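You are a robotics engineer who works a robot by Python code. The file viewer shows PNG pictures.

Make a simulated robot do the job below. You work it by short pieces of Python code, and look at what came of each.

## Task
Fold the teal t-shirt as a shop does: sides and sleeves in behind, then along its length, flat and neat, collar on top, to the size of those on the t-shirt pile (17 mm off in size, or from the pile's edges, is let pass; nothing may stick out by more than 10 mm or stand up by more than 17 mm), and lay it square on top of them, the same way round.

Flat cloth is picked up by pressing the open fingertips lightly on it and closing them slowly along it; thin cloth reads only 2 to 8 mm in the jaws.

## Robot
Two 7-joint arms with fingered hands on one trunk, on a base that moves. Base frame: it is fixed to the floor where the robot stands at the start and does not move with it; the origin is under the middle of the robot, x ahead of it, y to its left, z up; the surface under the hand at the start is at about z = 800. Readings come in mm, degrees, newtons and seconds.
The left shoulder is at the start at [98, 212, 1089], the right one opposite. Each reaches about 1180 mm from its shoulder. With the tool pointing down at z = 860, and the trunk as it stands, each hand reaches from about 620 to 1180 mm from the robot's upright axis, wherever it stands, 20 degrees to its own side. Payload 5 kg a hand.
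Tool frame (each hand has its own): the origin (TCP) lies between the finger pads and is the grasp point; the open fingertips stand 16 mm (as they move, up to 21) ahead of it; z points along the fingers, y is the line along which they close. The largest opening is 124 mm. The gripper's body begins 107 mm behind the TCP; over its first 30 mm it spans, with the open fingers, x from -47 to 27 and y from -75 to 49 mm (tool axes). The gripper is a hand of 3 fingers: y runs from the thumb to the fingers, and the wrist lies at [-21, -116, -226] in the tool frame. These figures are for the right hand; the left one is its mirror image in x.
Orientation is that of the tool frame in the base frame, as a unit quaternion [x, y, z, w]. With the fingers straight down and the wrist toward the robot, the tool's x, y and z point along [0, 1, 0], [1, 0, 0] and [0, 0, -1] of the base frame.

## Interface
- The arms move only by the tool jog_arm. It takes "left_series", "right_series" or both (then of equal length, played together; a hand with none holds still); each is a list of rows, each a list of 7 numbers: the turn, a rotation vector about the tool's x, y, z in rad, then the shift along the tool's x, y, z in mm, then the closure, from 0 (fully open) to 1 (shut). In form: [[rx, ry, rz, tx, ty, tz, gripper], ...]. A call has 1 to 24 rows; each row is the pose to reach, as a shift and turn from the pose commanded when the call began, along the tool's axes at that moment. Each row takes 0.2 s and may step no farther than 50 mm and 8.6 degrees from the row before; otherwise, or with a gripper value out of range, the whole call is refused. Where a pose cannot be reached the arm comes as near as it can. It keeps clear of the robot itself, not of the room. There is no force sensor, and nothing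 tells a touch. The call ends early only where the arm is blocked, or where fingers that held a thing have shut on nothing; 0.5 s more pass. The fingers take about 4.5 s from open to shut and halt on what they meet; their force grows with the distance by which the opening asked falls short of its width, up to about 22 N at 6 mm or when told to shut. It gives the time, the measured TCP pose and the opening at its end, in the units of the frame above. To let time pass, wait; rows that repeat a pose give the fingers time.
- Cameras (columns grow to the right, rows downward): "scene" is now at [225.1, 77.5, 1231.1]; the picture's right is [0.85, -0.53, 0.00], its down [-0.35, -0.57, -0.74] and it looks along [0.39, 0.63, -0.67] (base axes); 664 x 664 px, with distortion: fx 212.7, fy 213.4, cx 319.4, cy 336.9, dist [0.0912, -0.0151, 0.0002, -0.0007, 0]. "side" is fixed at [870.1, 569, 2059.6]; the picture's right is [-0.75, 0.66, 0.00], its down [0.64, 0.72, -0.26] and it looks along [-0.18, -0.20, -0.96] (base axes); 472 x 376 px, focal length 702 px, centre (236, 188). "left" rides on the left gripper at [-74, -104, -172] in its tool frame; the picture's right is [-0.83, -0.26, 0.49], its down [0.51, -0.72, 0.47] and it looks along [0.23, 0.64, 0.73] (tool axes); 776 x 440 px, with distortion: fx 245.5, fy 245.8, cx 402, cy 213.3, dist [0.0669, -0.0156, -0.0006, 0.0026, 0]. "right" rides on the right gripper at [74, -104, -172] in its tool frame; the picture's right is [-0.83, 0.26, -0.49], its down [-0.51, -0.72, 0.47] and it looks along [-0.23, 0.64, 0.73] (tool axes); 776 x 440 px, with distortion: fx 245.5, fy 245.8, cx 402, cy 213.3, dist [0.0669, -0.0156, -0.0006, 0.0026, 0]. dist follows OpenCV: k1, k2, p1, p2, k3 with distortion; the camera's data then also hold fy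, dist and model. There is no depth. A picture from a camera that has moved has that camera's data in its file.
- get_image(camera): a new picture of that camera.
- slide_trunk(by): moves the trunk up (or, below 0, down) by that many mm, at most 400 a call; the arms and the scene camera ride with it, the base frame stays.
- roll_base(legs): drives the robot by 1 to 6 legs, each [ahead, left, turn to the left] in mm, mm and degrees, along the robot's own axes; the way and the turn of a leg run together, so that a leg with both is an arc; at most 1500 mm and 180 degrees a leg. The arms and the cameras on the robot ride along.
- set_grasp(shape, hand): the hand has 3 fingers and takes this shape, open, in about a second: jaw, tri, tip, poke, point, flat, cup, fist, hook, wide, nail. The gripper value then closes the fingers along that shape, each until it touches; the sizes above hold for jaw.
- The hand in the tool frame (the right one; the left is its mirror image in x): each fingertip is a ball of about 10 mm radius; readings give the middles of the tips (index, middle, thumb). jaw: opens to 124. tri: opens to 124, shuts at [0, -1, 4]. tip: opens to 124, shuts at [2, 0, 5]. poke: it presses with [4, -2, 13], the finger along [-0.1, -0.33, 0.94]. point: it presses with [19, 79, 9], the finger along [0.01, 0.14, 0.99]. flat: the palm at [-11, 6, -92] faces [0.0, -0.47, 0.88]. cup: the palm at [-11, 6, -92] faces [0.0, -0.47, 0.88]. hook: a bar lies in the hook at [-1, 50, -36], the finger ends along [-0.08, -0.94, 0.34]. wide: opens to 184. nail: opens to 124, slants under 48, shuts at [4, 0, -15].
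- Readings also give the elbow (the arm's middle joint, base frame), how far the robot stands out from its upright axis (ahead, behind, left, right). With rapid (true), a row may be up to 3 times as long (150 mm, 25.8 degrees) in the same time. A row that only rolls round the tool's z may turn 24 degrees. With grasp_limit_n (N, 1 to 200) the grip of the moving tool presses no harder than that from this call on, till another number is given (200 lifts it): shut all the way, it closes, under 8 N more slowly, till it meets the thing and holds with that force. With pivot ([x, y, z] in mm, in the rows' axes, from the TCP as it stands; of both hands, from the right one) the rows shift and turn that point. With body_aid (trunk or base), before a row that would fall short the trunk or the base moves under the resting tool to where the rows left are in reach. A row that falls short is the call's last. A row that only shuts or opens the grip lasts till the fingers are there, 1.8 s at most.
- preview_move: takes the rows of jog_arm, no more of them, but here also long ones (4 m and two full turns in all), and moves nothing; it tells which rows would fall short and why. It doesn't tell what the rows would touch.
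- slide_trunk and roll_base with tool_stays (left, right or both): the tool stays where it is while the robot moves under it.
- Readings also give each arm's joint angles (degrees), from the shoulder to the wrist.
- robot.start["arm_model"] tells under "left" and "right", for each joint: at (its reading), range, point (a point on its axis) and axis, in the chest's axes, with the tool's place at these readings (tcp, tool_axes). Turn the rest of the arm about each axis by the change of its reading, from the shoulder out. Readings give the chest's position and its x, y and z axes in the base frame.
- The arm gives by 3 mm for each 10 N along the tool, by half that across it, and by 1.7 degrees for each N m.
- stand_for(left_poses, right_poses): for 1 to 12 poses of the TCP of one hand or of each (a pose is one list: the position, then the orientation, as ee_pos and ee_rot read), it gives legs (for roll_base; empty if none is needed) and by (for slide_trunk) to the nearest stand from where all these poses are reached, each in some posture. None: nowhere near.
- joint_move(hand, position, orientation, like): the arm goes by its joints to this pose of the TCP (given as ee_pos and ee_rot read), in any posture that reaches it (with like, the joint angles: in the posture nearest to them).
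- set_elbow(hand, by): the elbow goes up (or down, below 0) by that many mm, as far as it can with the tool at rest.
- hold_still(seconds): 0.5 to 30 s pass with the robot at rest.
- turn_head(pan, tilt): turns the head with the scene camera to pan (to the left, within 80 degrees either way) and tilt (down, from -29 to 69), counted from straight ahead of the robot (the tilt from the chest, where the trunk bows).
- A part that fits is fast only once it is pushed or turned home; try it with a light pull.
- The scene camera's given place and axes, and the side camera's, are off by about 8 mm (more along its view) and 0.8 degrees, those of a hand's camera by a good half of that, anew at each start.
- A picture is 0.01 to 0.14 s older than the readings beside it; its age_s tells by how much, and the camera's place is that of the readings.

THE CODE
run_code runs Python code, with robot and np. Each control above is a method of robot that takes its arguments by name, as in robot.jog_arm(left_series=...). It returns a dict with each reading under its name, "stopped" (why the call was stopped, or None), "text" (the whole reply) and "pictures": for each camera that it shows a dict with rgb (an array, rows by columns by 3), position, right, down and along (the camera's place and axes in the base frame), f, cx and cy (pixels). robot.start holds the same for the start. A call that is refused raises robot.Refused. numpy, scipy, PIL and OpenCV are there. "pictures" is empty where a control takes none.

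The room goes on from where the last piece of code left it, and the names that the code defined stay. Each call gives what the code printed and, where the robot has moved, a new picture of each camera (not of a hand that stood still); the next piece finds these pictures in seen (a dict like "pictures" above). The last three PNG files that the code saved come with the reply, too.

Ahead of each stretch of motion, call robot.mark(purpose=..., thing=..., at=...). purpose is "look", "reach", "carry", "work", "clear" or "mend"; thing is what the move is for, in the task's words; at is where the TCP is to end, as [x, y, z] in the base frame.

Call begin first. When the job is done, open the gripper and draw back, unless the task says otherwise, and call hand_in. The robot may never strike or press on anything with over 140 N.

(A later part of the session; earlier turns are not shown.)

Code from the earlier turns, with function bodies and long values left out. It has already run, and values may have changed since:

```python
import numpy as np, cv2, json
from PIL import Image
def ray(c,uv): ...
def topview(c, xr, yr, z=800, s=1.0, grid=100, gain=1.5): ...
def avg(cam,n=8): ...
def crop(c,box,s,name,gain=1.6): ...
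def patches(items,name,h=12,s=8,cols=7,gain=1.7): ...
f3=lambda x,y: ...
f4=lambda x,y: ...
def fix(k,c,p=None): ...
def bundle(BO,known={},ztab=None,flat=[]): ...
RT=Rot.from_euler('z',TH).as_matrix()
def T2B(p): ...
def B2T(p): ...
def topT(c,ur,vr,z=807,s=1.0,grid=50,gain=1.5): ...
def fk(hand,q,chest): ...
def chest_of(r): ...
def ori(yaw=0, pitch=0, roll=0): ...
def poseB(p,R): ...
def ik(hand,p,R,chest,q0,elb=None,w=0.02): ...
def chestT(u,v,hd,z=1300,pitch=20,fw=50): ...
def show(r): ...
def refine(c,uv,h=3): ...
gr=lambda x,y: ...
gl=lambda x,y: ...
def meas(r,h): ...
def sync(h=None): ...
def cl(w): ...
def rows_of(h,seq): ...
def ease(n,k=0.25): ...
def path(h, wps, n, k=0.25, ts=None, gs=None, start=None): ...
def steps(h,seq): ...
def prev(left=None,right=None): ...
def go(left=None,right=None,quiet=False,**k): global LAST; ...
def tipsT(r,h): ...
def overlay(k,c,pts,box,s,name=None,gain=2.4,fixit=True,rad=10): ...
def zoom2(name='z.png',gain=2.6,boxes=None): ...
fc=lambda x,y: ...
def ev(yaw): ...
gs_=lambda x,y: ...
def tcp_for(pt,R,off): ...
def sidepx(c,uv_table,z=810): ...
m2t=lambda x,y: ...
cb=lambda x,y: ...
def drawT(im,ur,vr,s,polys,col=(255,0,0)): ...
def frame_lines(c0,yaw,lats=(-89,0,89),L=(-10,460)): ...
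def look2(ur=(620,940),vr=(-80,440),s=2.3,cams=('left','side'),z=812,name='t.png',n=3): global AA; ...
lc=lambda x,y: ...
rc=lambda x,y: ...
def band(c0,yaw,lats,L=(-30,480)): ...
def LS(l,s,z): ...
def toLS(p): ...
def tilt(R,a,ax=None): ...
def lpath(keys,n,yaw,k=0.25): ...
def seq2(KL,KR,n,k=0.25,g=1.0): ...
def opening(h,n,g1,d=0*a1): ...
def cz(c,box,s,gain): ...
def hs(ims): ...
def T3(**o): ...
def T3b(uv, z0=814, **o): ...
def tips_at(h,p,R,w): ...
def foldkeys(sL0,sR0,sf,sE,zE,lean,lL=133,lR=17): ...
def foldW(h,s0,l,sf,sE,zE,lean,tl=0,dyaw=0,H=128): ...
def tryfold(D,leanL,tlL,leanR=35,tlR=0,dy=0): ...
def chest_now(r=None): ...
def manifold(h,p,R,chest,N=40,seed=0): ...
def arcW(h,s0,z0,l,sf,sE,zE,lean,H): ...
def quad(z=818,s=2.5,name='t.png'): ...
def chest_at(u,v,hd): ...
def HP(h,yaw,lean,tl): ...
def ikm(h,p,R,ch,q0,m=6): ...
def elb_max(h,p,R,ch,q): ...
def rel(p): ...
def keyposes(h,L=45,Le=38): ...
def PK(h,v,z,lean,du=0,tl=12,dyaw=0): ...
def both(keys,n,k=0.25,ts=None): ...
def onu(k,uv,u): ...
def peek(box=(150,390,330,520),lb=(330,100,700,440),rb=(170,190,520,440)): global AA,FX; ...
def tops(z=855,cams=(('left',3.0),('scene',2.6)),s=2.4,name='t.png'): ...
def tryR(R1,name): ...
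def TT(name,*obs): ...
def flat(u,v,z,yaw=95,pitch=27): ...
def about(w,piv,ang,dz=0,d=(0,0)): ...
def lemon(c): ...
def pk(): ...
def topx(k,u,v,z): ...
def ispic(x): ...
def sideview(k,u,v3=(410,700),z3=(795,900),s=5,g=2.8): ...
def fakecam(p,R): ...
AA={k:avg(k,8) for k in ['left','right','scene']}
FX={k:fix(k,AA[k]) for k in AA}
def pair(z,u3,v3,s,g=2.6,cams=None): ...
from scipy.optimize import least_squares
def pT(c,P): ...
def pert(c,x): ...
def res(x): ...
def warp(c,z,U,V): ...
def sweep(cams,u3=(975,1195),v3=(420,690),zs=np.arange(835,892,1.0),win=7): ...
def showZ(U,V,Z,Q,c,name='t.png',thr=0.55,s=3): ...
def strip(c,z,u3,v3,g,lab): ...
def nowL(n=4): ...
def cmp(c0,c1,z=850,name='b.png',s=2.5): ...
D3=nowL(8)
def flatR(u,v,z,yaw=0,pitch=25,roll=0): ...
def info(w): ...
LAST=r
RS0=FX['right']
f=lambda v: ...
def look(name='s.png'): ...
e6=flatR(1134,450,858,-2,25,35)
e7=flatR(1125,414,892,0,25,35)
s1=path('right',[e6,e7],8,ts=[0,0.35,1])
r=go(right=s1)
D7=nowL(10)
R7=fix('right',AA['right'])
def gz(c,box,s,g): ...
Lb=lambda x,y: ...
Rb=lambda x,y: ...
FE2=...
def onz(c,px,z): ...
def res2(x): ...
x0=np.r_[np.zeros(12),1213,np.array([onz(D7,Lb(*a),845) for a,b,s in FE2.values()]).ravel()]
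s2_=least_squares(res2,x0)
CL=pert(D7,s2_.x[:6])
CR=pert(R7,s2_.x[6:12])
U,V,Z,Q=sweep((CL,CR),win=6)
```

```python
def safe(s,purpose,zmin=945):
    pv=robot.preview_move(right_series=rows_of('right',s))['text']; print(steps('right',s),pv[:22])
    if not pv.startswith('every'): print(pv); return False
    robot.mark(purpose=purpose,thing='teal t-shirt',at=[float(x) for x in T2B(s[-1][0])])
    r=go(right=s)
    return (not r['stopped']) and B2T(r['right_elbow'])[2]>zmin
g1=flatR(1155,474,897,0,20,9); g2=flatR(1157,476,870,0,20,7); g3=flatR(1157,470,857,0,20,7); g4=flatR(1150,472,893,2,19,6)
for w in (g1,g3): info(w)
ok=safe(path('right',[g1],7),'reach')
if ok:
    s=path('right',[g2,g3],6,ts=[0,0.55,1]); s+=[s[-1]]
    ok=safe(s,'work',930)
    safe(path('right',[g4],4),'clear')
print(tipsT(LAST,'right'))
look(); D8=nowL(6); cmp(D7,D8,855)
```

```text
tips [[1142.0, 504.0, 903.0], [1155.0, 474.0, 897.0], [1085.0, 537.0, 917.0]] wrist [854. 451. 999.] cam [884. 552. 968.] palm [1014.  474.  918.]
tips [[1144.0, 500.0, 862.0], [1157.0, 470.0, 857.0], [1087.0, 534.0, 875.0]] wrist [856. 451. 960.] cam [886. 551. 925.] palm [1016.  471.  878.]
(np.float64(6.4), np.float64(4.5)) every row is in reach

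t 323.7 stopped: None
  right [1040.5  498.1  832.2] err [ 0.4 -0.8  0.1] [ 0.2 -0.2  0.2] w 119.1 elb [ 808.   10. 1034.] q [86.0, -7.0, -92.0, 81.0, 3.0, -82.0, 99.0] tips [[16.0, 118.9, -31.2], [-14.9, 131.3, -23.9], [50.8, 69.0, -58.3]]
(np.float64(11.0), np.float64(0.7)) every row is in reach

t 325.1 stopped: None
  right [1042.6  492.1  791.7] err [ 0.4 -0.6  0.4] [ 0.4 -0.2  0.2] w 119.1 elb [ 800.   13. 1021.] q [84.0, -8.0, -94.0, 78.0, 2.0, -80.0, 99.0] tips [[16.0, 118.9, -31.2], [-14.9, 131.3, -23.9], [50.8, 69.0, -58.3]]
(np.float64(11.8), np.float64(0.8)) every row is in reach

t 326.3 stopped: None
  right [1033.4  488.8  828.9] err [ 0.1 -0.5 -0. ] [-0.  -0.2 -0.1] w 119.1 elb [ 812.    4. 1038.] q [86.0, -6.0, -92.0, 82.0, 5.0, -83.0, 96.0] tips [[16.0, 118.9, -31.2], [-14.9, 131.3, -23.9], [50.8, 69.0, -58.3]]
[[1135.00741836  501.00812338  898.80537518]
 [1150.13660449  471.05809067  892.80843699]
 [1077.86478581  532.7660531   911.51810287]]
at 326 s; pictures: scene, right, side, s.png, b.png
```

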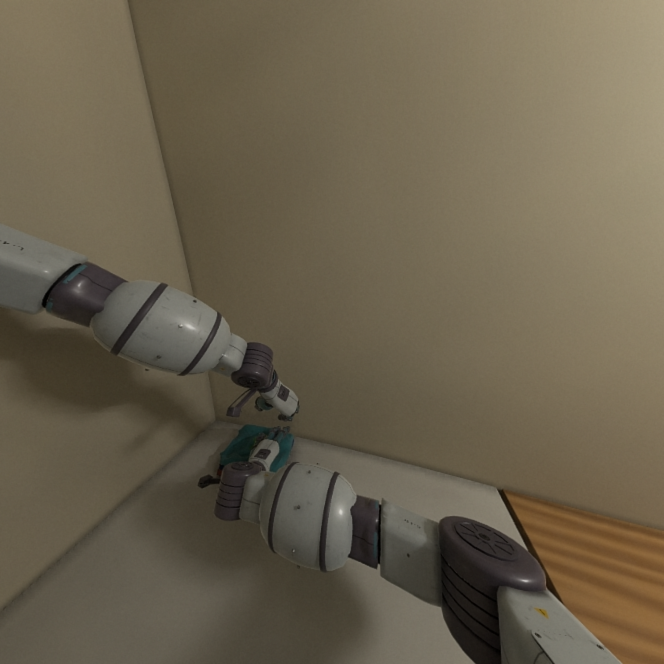

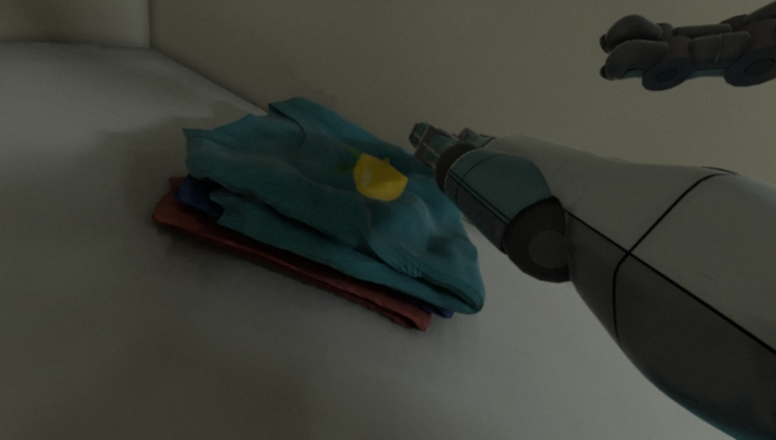

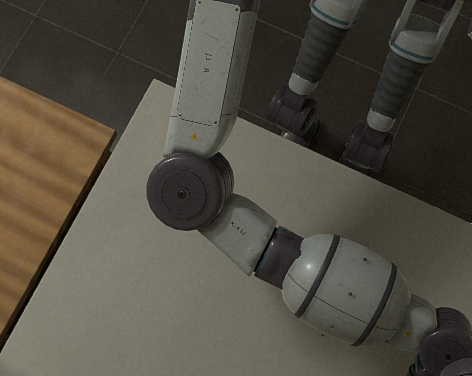

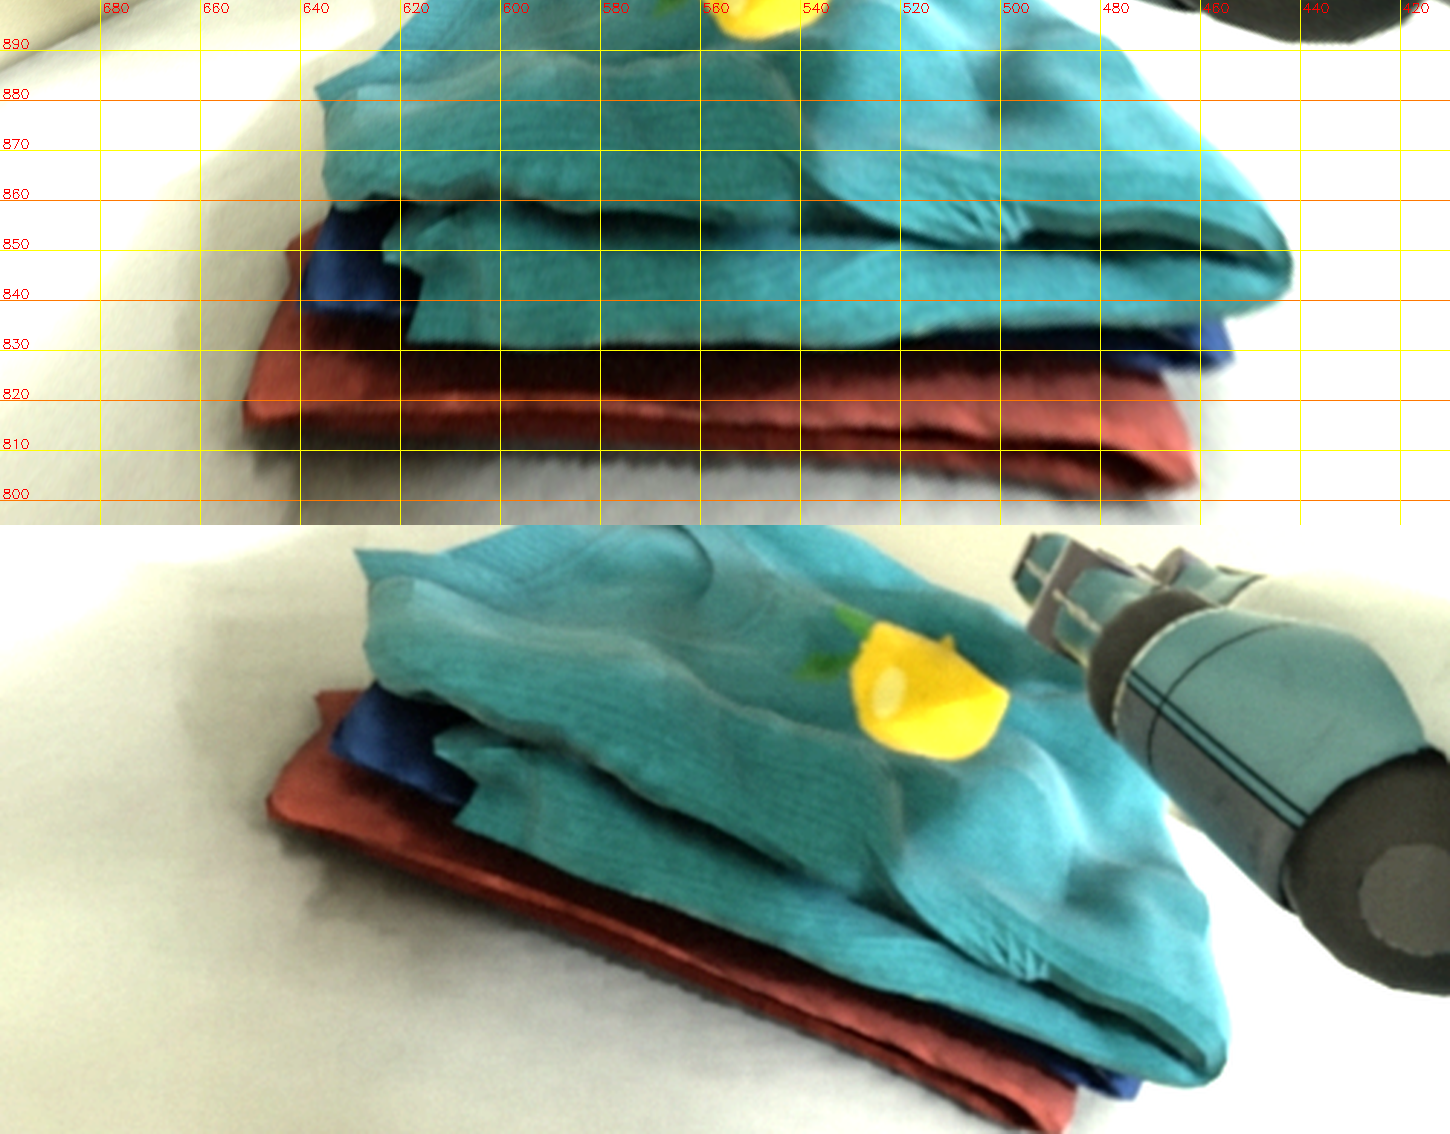

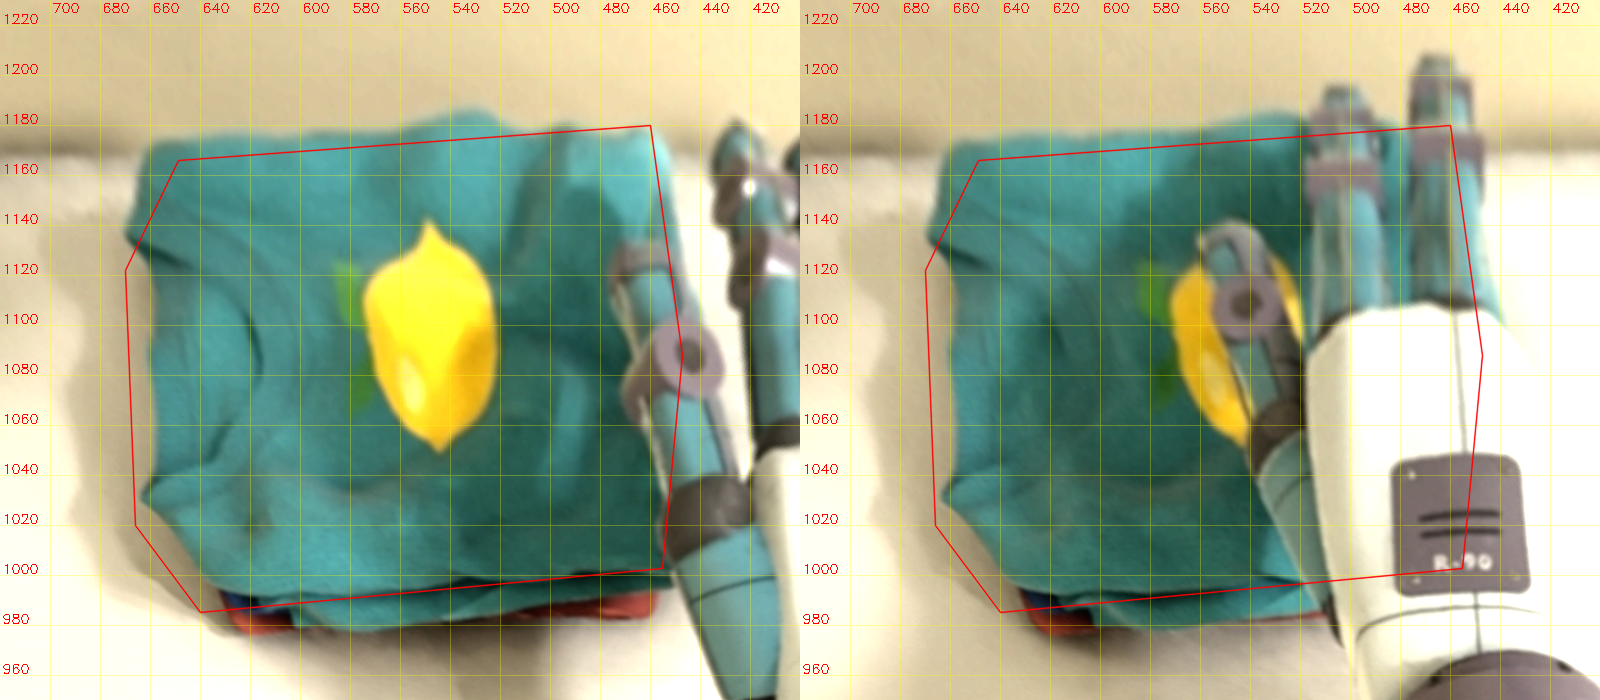

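```python
h0=flatR(1050,505,897,2,19,3); h1=flatR(962,540,885,-2,19,0); h2=flatR(958,545,848,-4,19,0); h3=flatR(991,550,847,-4,19,0); h4=flatR(989,581,847,-4,19,0)
for w in (h1,h3,h4): info(w)
sall=path('right',[h0,h1,h2,h3,h4],24); print(robot.preview_move(right_series=rows_of('right',sall))['text'])
ok=safe(path('right',[h0],7),'reach',980)
if ok: ok=safe(path('right',[h1],7),'reach',960)
print(tipsT(LAST,'right'))
D9=nowL(8); cmp(D7,D9,855); look()
```

```text
tips [[950.0, 571.0, 886.0], [962.0, 540.0, 885.0], [895.0, 608.0, 896.0]] wrist [663. 544. 995.] cam [695. 638. 948.] palm [822. 548. 908.]
tips [[980.0, 582.0, 848.0], [991.0, 550.0, 847.0], [926.0, 620.0, 858.0]] wrist [692. 564. 957.] cam [727. 657. 910.] palm [851. 563. 870.]
tips [[978.0, 613.0, 848.0], [989.0, 581.0, 847.0], [924.0, 651.0, 858.0]] wrist [690. 595. 957.] cam [725. 688. 910.] palm [849. 594. 870.]
right hand would fall short: row 23, 24 (row 23: joint 2 at its end (1 is at the shoulder); short by 5.0 mm and 0.0 degrees; no clear posture reaches the last pose from here; it does with the base 71.0 mm ahead and 71.0 to the left; it does with the tool turned by [6.0, 13.0, 3.0] degrees about the base axes; with body_aid the robot looks for a place from which the rows are in reach)
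right fingertips at the last pose, as now bent (base frame): [[666.0, 942.0, 849.0], [689.0, 917.0, 847.0], [602.0, 957.0, 859.0]]
(np.float64(17.8), np.float64(0.5)) every row is in reach

t 328.1 stopped: None
  right [934.1 517.9 831.8] err [ 0.7 -0.9 -0.1] [ 0.  0. -0.] w 119.1 elb [ 783.   39. 1004.] q [81.0, -11.0, -93.0, 88.0, 0.0, -95.0, 93.0] tips [[16.0, 118.9, -31.2], [-14.9, 131.3, -23.9], [50.8, 69.0, -58.3]]
(np.float64(16.4), np.float64(0.9)) every row is in reach

t 329.9 stopped: None
  right [846.5 557.5 819.1] err [-0.  -1.   0.1] [ 0.2 -0.2  0.1] w 119.1 elb [720. 103. 960.] q [71.0, -19.0, -93.0, 85.0, -9.0, -105.0, 91.0] tips [[16.0, 118.9, -31.2], [-14.9, 131.3, -23.9], [50.8, 69.0, -58.3]]
[[949.0533381  569.83527678 887.66694901]
 [962.12280888 538.49183655 884.72795456]
 [894.21478162 606.45339422 897.01072758]]
at 330 s; pictures: scene, right, side, b.png, s.png
```

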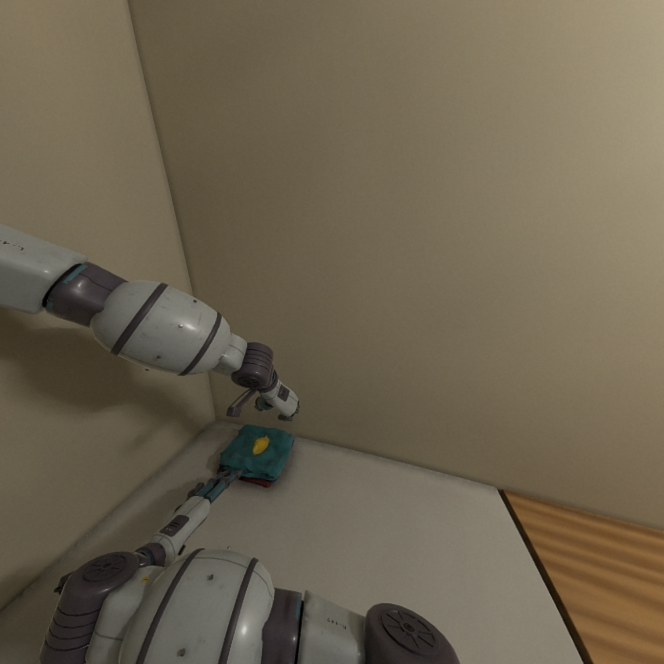

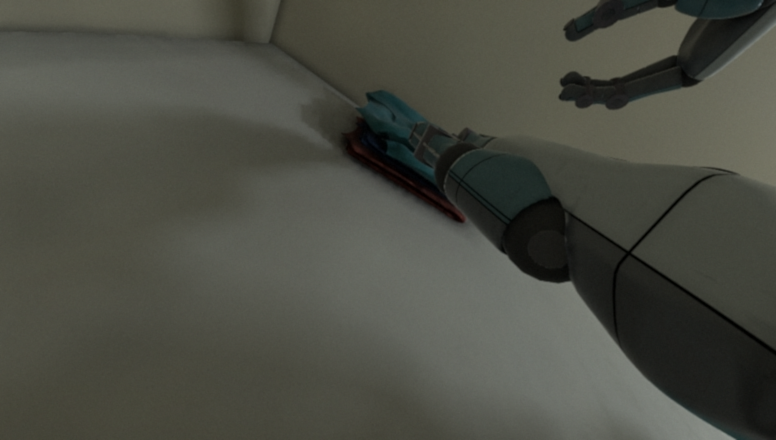

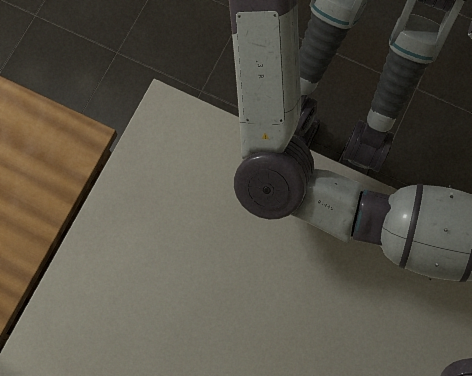

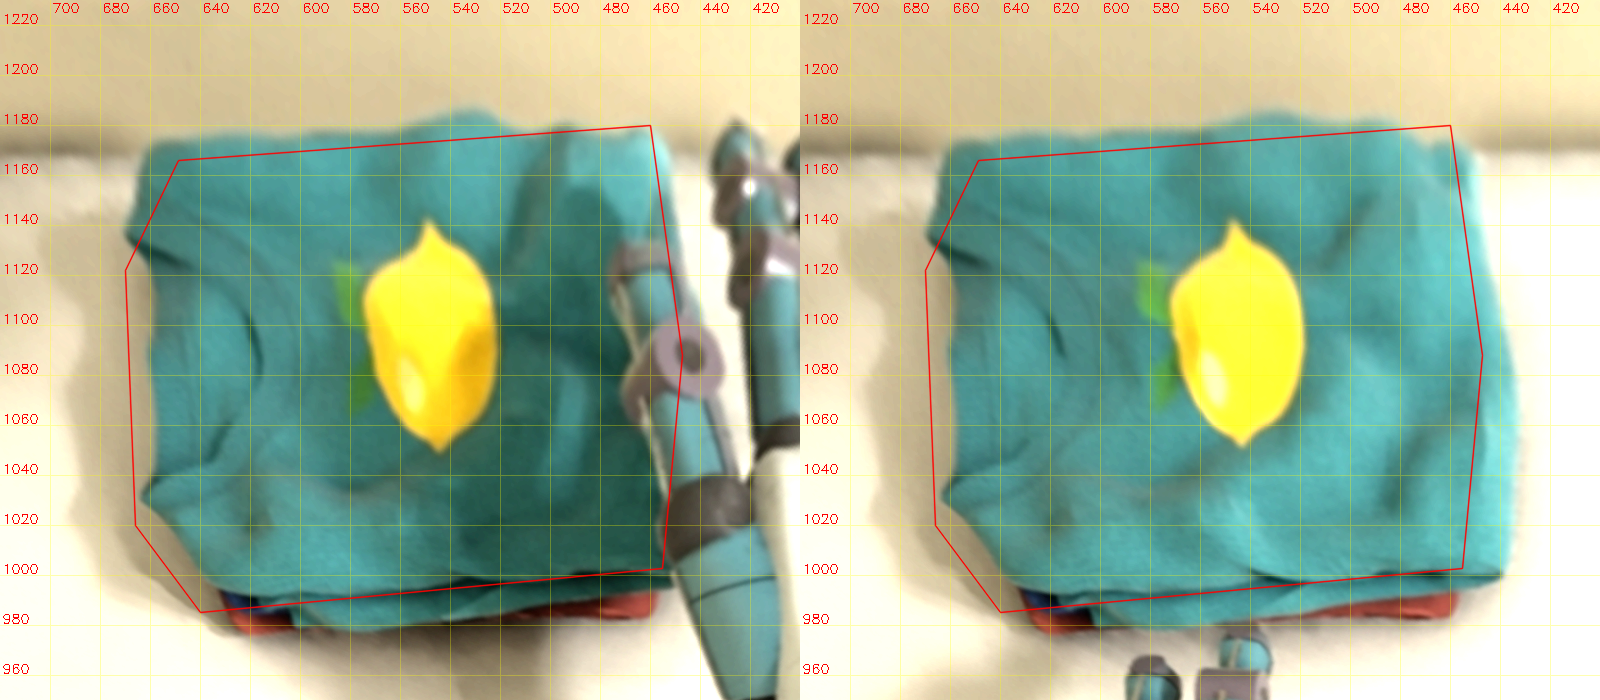

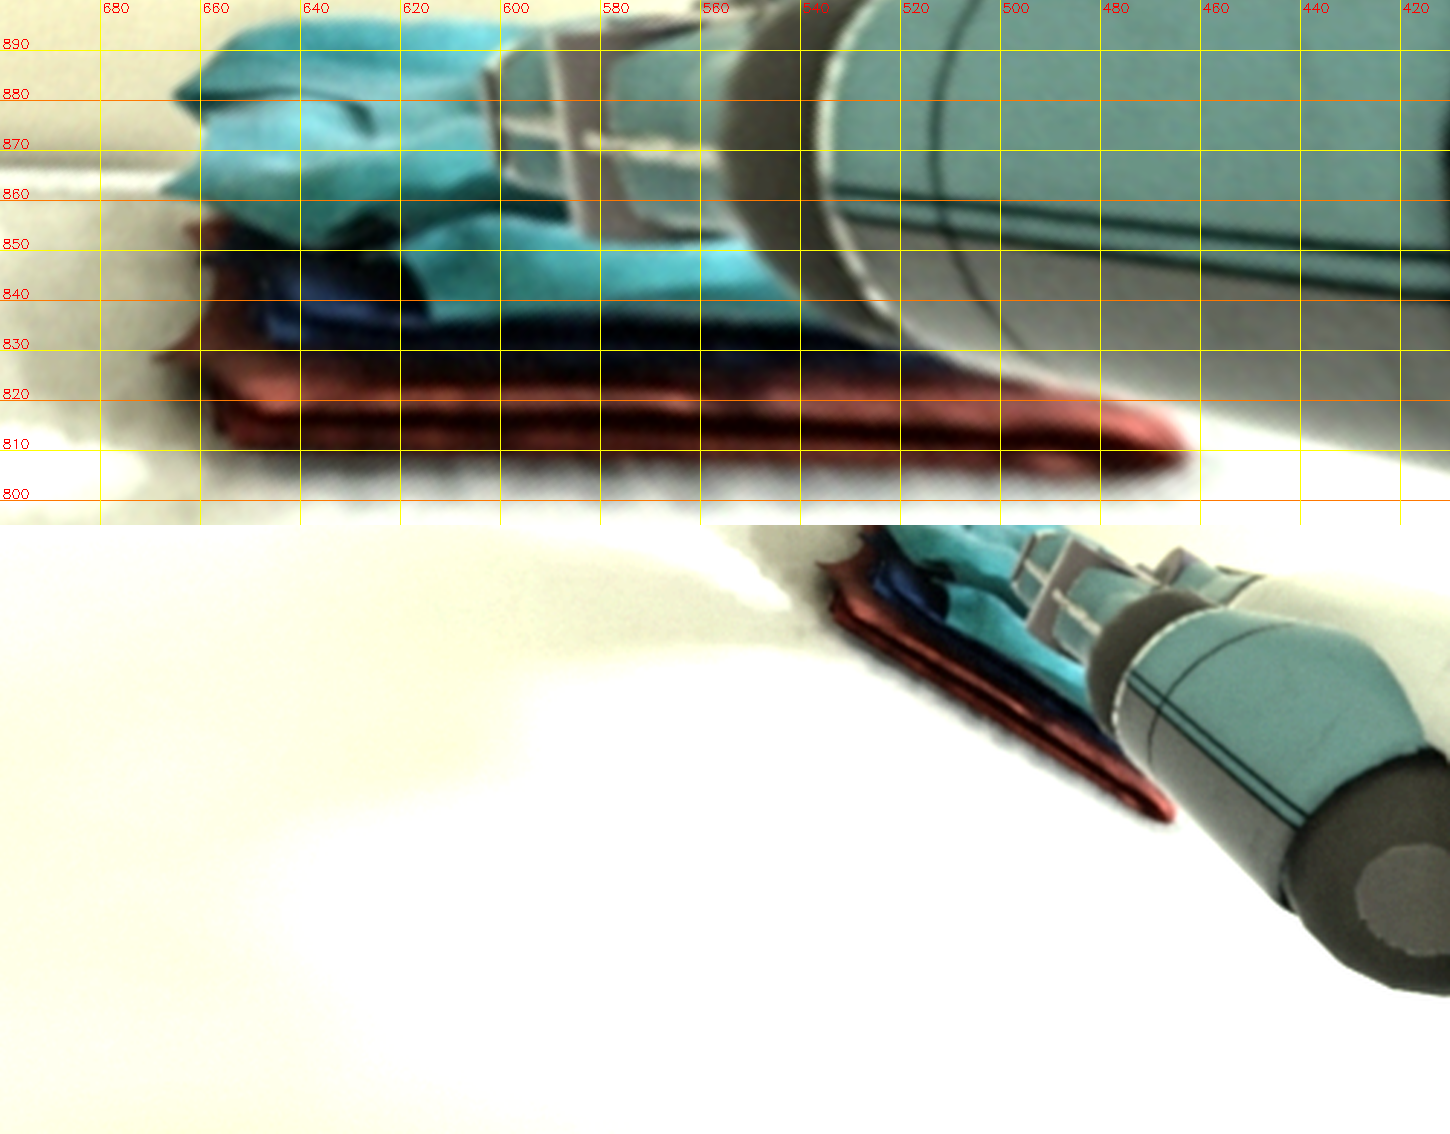

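```python
h2=flatR(958,543,849,8,11,0); h3=flatR(991,549,845.5,8,11,0); h4=flatR(988,602,845.5,8,11,0); h5=flatR(958,598,850,8,11,0)
for w in (h2,h4): info(w)
sall=path('right',[h2,h3,h4,h5],24); print(robot.preview_move(right_series=rows_of('right',sall))['text'][:200])
ok=safe(path('right',[h2],6),'reach',935)
if ok:
    ok=safe(path('right',[h3,h4],13,ts=[0,0.42,1]),'work',925)
    print(tipsT(LAST,'right'))
    D10=nowL(6)
    Image.fromarray(np.vstack([topT(c,(955,1040),(420,680),845,5.6,10,3.4) for c in (D9,D10)])).save('a.png')
```

```text
tips [[941.0, 572.0, 852.0], [958.0, 543.0, 849.0], [882.0, 599.0, 870.0]] wrist [ 681.  497. 1000.] cam [689. 595. 949.] palm [823. 528. 891.]
tips [[971.0, 631.0, 848.0], [988.0, 602.0, 846.0], [912.0, 658.0, 866.0]] wrist [711. 556. 996.] cam [719. 654. 945.] palm [853. 587. 888.]
every row is in reach
right fingertips at the last pose, as now bent (base frame): [[626.0, 940.0, 854.0], [654.0, 921.0, 850.0], [562.0, 943.0, 871.0]]
(np.float64(6.0), np.float64(2.6)) every row is in reach

t 331.4 stopped: None
  right [833.5 539.  800. ] err [ 0.4 -1.1  0.2] [ 0.1 -0.2  0. ] w 119.1 elb [729.  59. 947.] q [71.0, -13.0, -90.0, 92.0, -2.0, -98.0, 84.0] tips [[16.0, 118.9, -31.2], [-14.9, 131.3, -23.9], [50.8, 69.0, -58.3]]
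(np.float64(10.6), np.float64(0.0)) every row is in reach

t 334.3 stopped: None
  right [863.3 598.6 796.4] err [ 0.2 -0.5  0.1] [ 0.1 -0.2 -0.1] w 119.1 elb [724. 114. 970.] q [72.0, -20.0, -90.0, 79.0, -0.0, -92.0, 84.0] tips [[16.0, 118.9, -31.2], [-14.9, 131.3, -23.9], [50.8, 69.0, -58.3]]
[[970.61650515 629.59761823 850.13144172]
 [988.30982307 600.85765268 845.3543211 ]
 [912.14026767 656.61486322 867.04469459]]
at 334 s; pictures: scene, right, side, a.png
```

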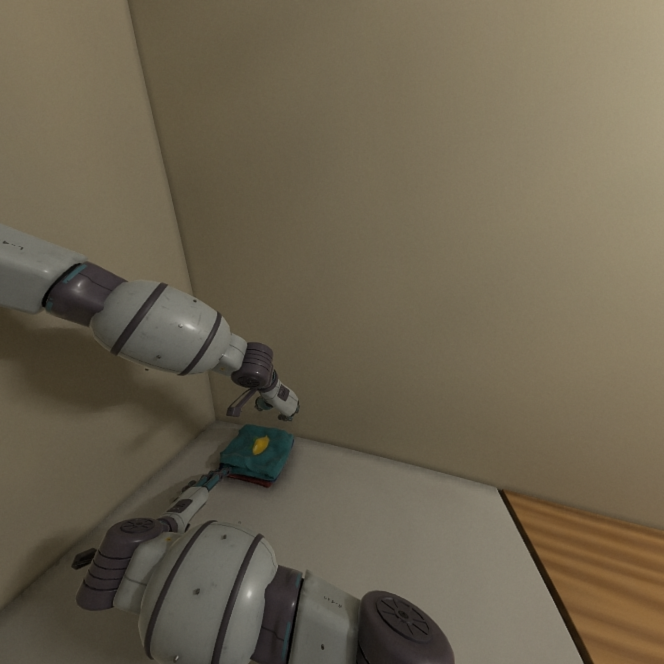

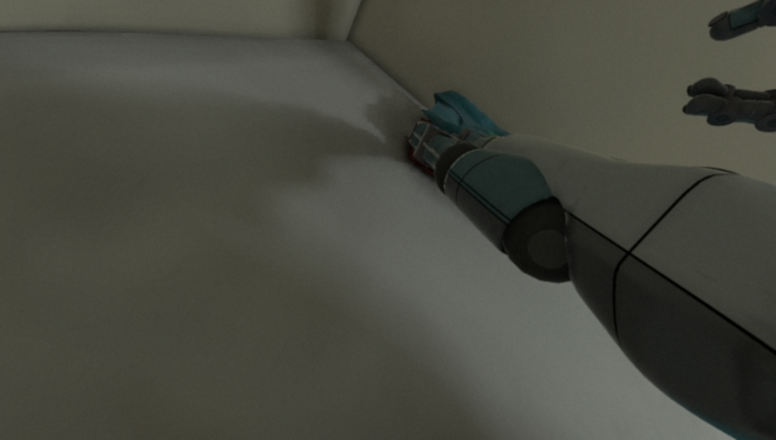

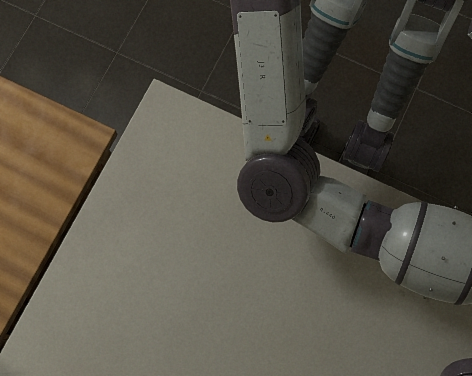

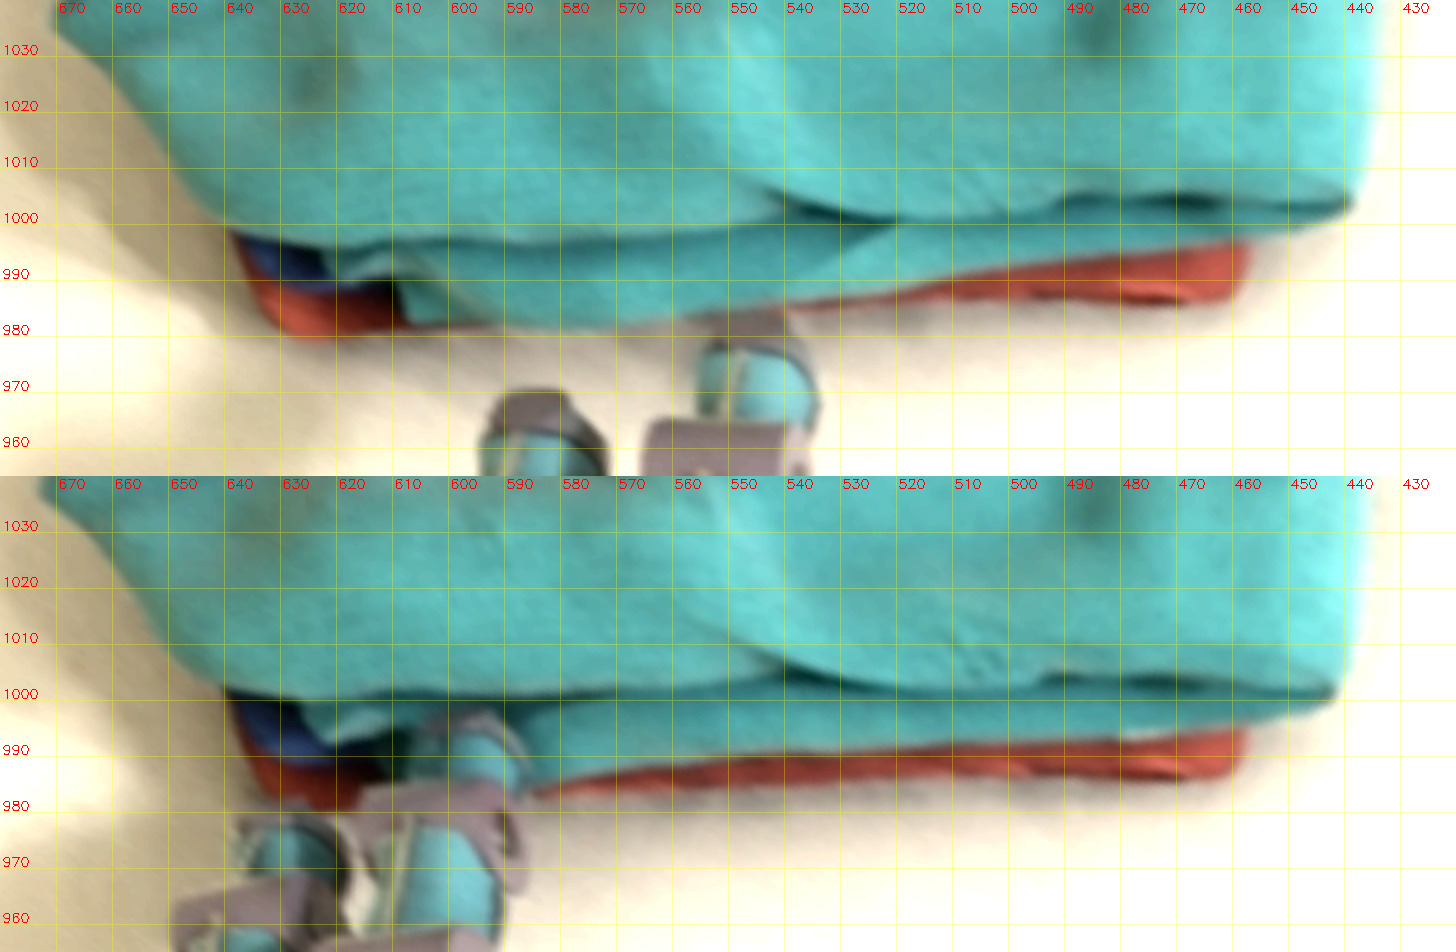

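```python
h5=flatR(978,602,855,8,11,0); h6=flatR(950,585,880,10,11,0)
ok=safe(path('right',[h5,h6],6,ts=[0,0.35,1]),'clear',925)
D11=nowL(8)
Image.fromarray(np.vstack([topT(c,(955,1040),(420,680),845,5.6,10,3.4) for c in (D9,D11)])).save('a.png')
cmp(D9,D11,855); look()
```

```text
(np.float64(15.4), np.float64(0.6)) every row is in reach

t 336.0 stopped: None
  right [825.2 577.3 831.5] err [-0.1 -0.5  0.7] [ 0.3 -0.   0.3] w 119.1 elb [732.  93. 967.] q [73.0, -17.0, -90.0, 89.0, 0.0, -98.0, 82.0] tips [[16.0, 118.9, -31.2], [-14.9, 131.3, -23.9], [50.8, 69.0, -58.3]]
at 336 s; pictures: scene, right, side, a.png, b.png, s.png
```

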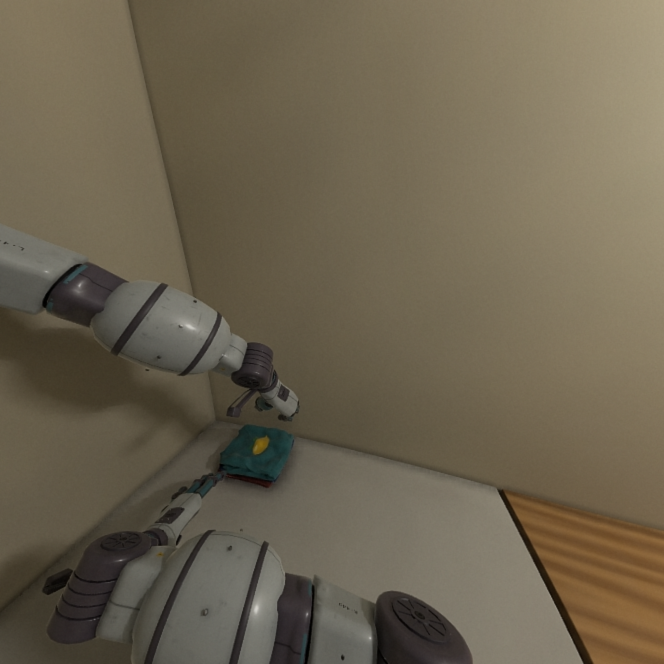

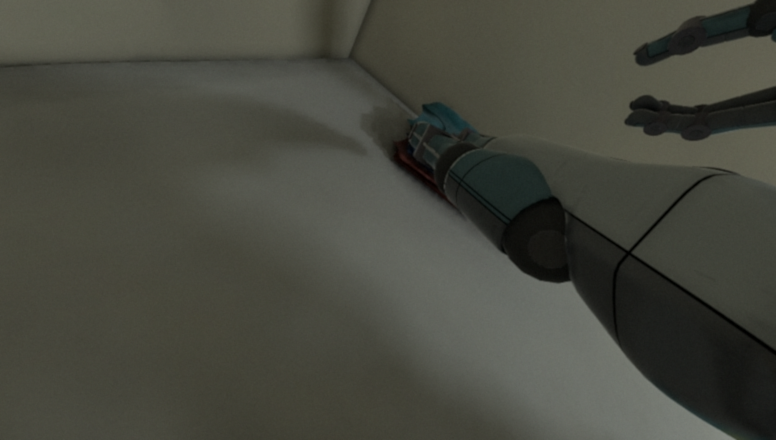

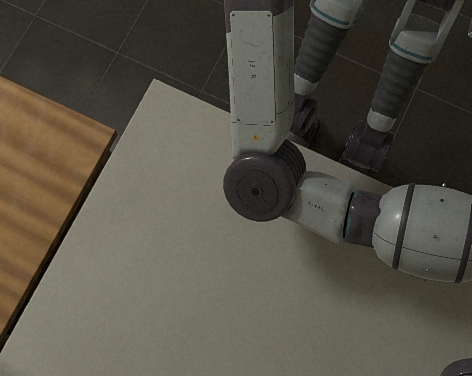

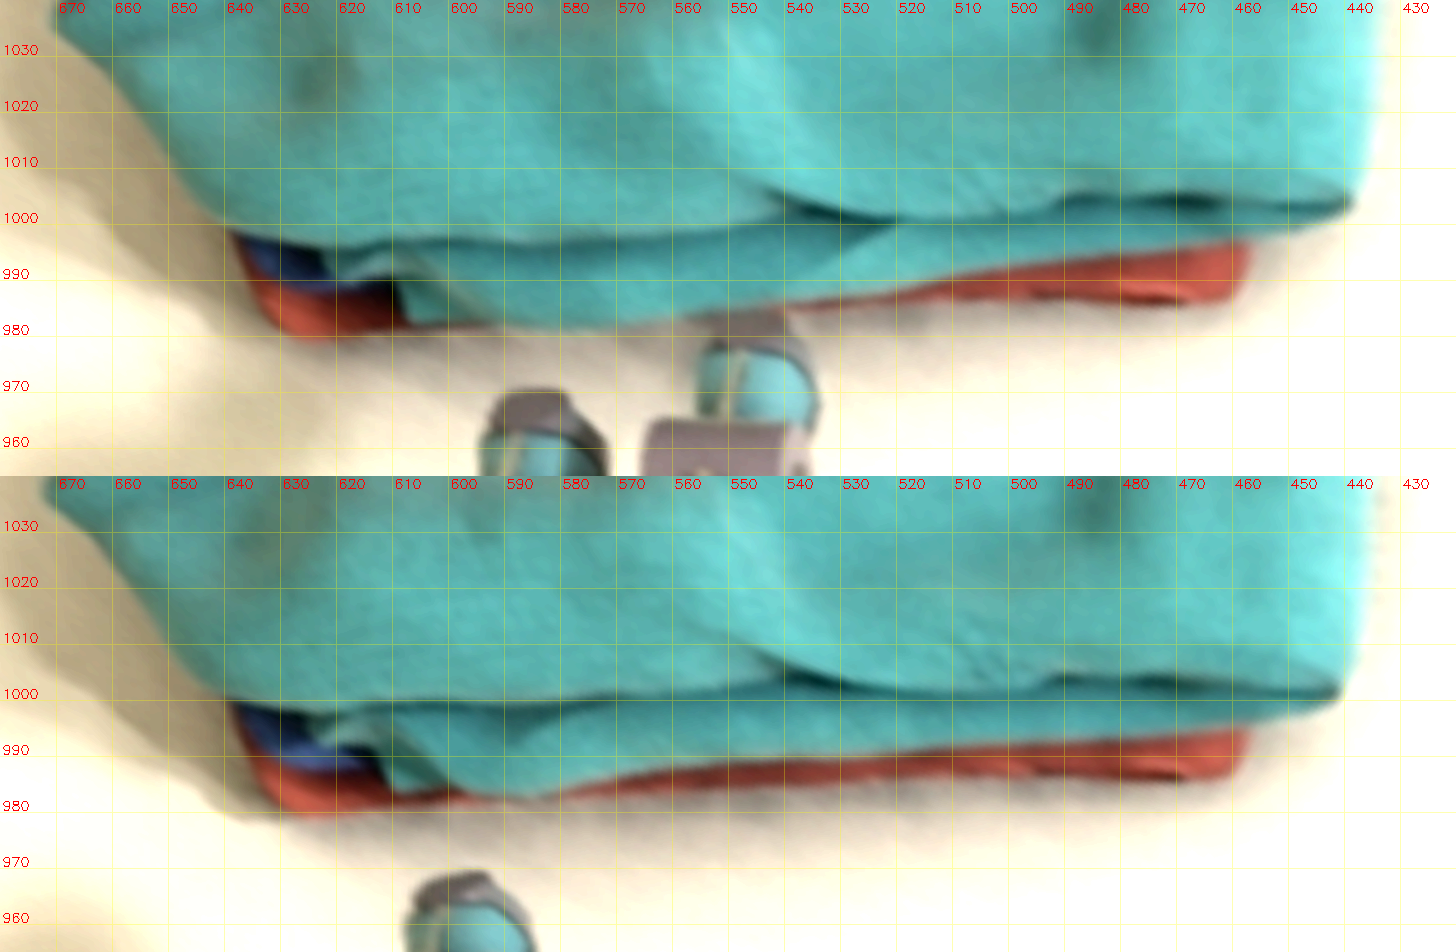

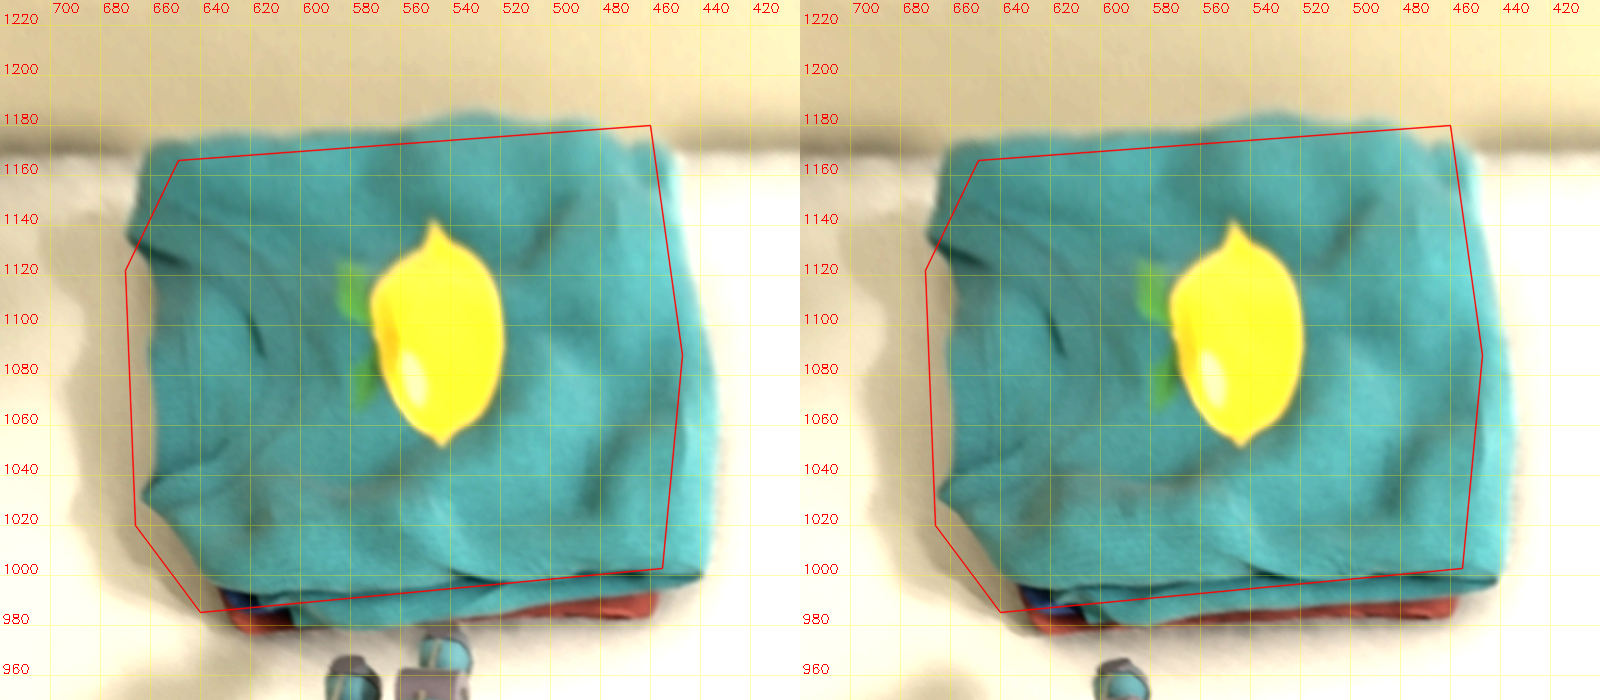

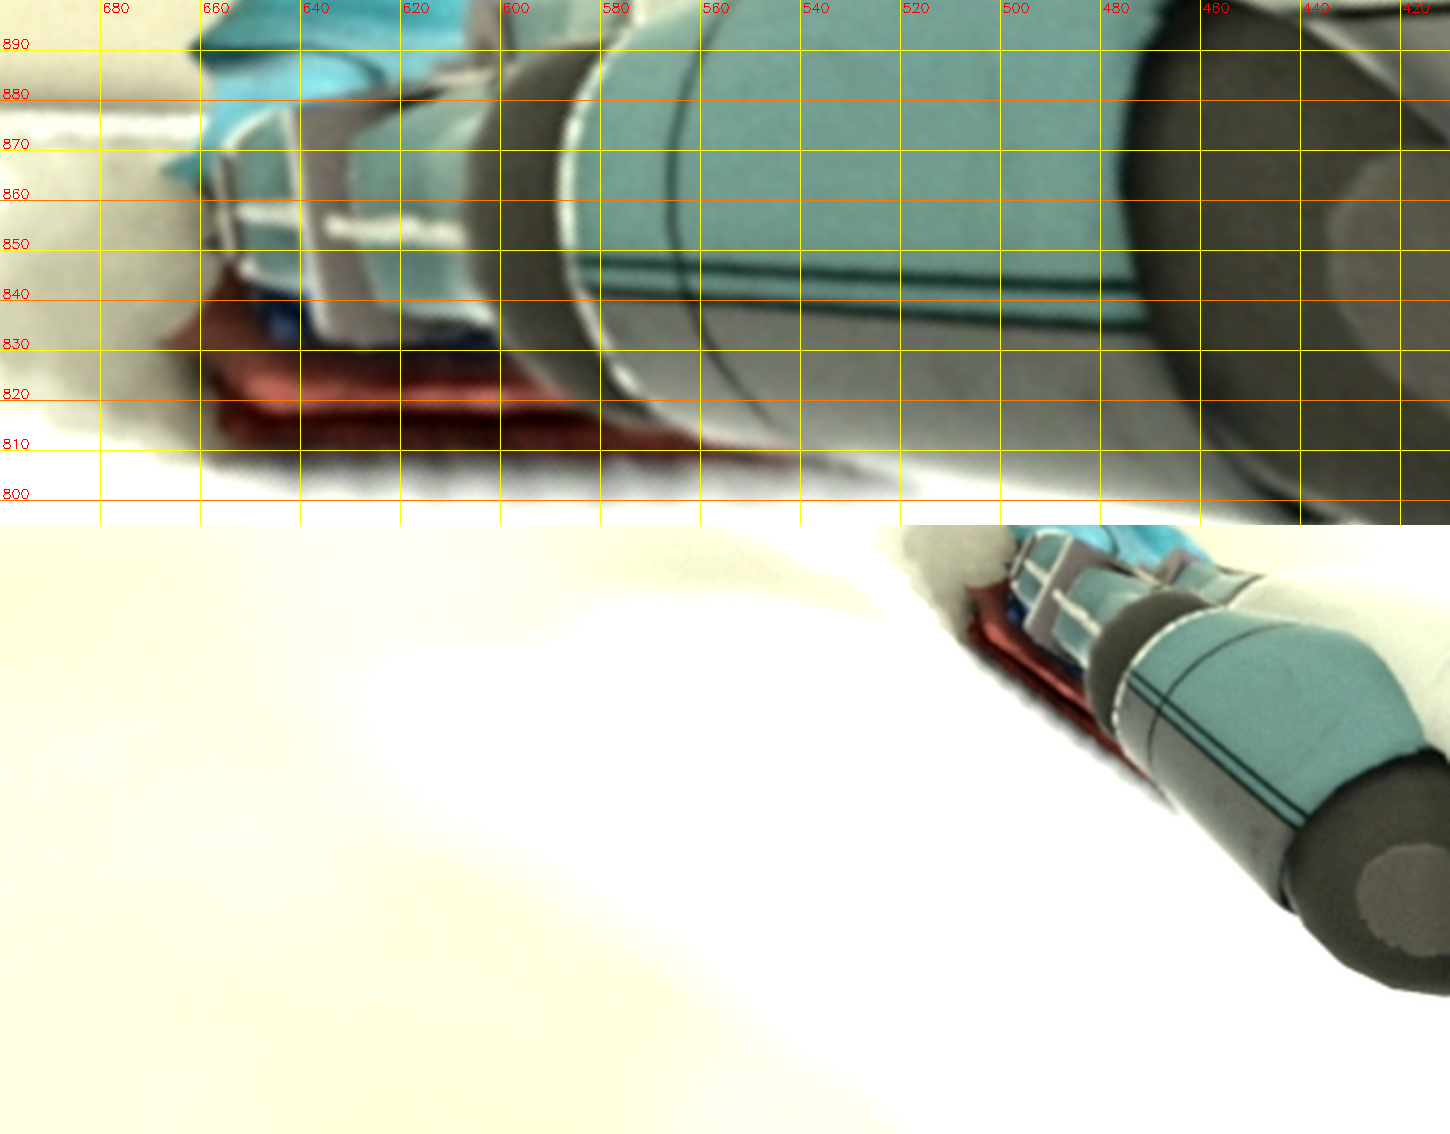

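```python
k1=flatR(960,599,840,8,11,0); k2=flatR(976,601,836.5,8,11,0); k3=flatR(986,602,841.5,8,11,0); k4=flatR(994,603,846.5,8,11,0)
ok=safe(path('right',[k1,k2,k3,k4],14,ts=[0,0.4,0.62,0.82,1]),'work',925)
D12=nowL(4)
k5=flatR(976,602,849,8,11,0); k6=flatR(955,570,890,10,11,0)
if ok: ok=safe(path('right',[k5,k6],7,ts=[0,0.4,1]),'clear',925)
D13=nowL(8)
Image.fromarray(np.vstack([topT(c,(965,1030),(420,680),845,5.6,10,3.4) for c in (D11,D12,D13)])).save('a.png')
S4=avg('scene',8); Image.fromarray(cz(S4,(205,415,305,495),11,2.8)).save('c.png')
```

```text
(np.float64(10.8), np.float64(0.4)) every row is in reach

t 339.1 stopped: None
  right [869.9 599.4 797.1] err [ 0.8 -0.7 -0.2] [ 0.1 -0.3  0. ] w 119.1 elb [724. 114. 970.] q [72.0, -20.0, -89.0, 78.0, -1.0, -92.0, 83.0] tips [[16.0, 118.9, -31.2], [-14.9, 131.3, -23.9], [50.8, 69.0, -58.3]]
(np.float64(21.8), np.float64(0.6)) every row is in reach

t 341.0 stopped: None
  right [830.5 562.7 841. ] err [ 0.2 -0.   0.2] [-0.   0.   0.2] w 119.1 elb [740.  81. 969.] q [74.0, -16.0, -89.0, 92.0, 1.0, -99.0, 82.0] tips [[16.0, 118.9, -31.2], [-14.9, 131.3, -23.9], [50.8, 69.0, -58.3]]
at 341 s; pictures: scene, right, side, a.png, c.png
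```

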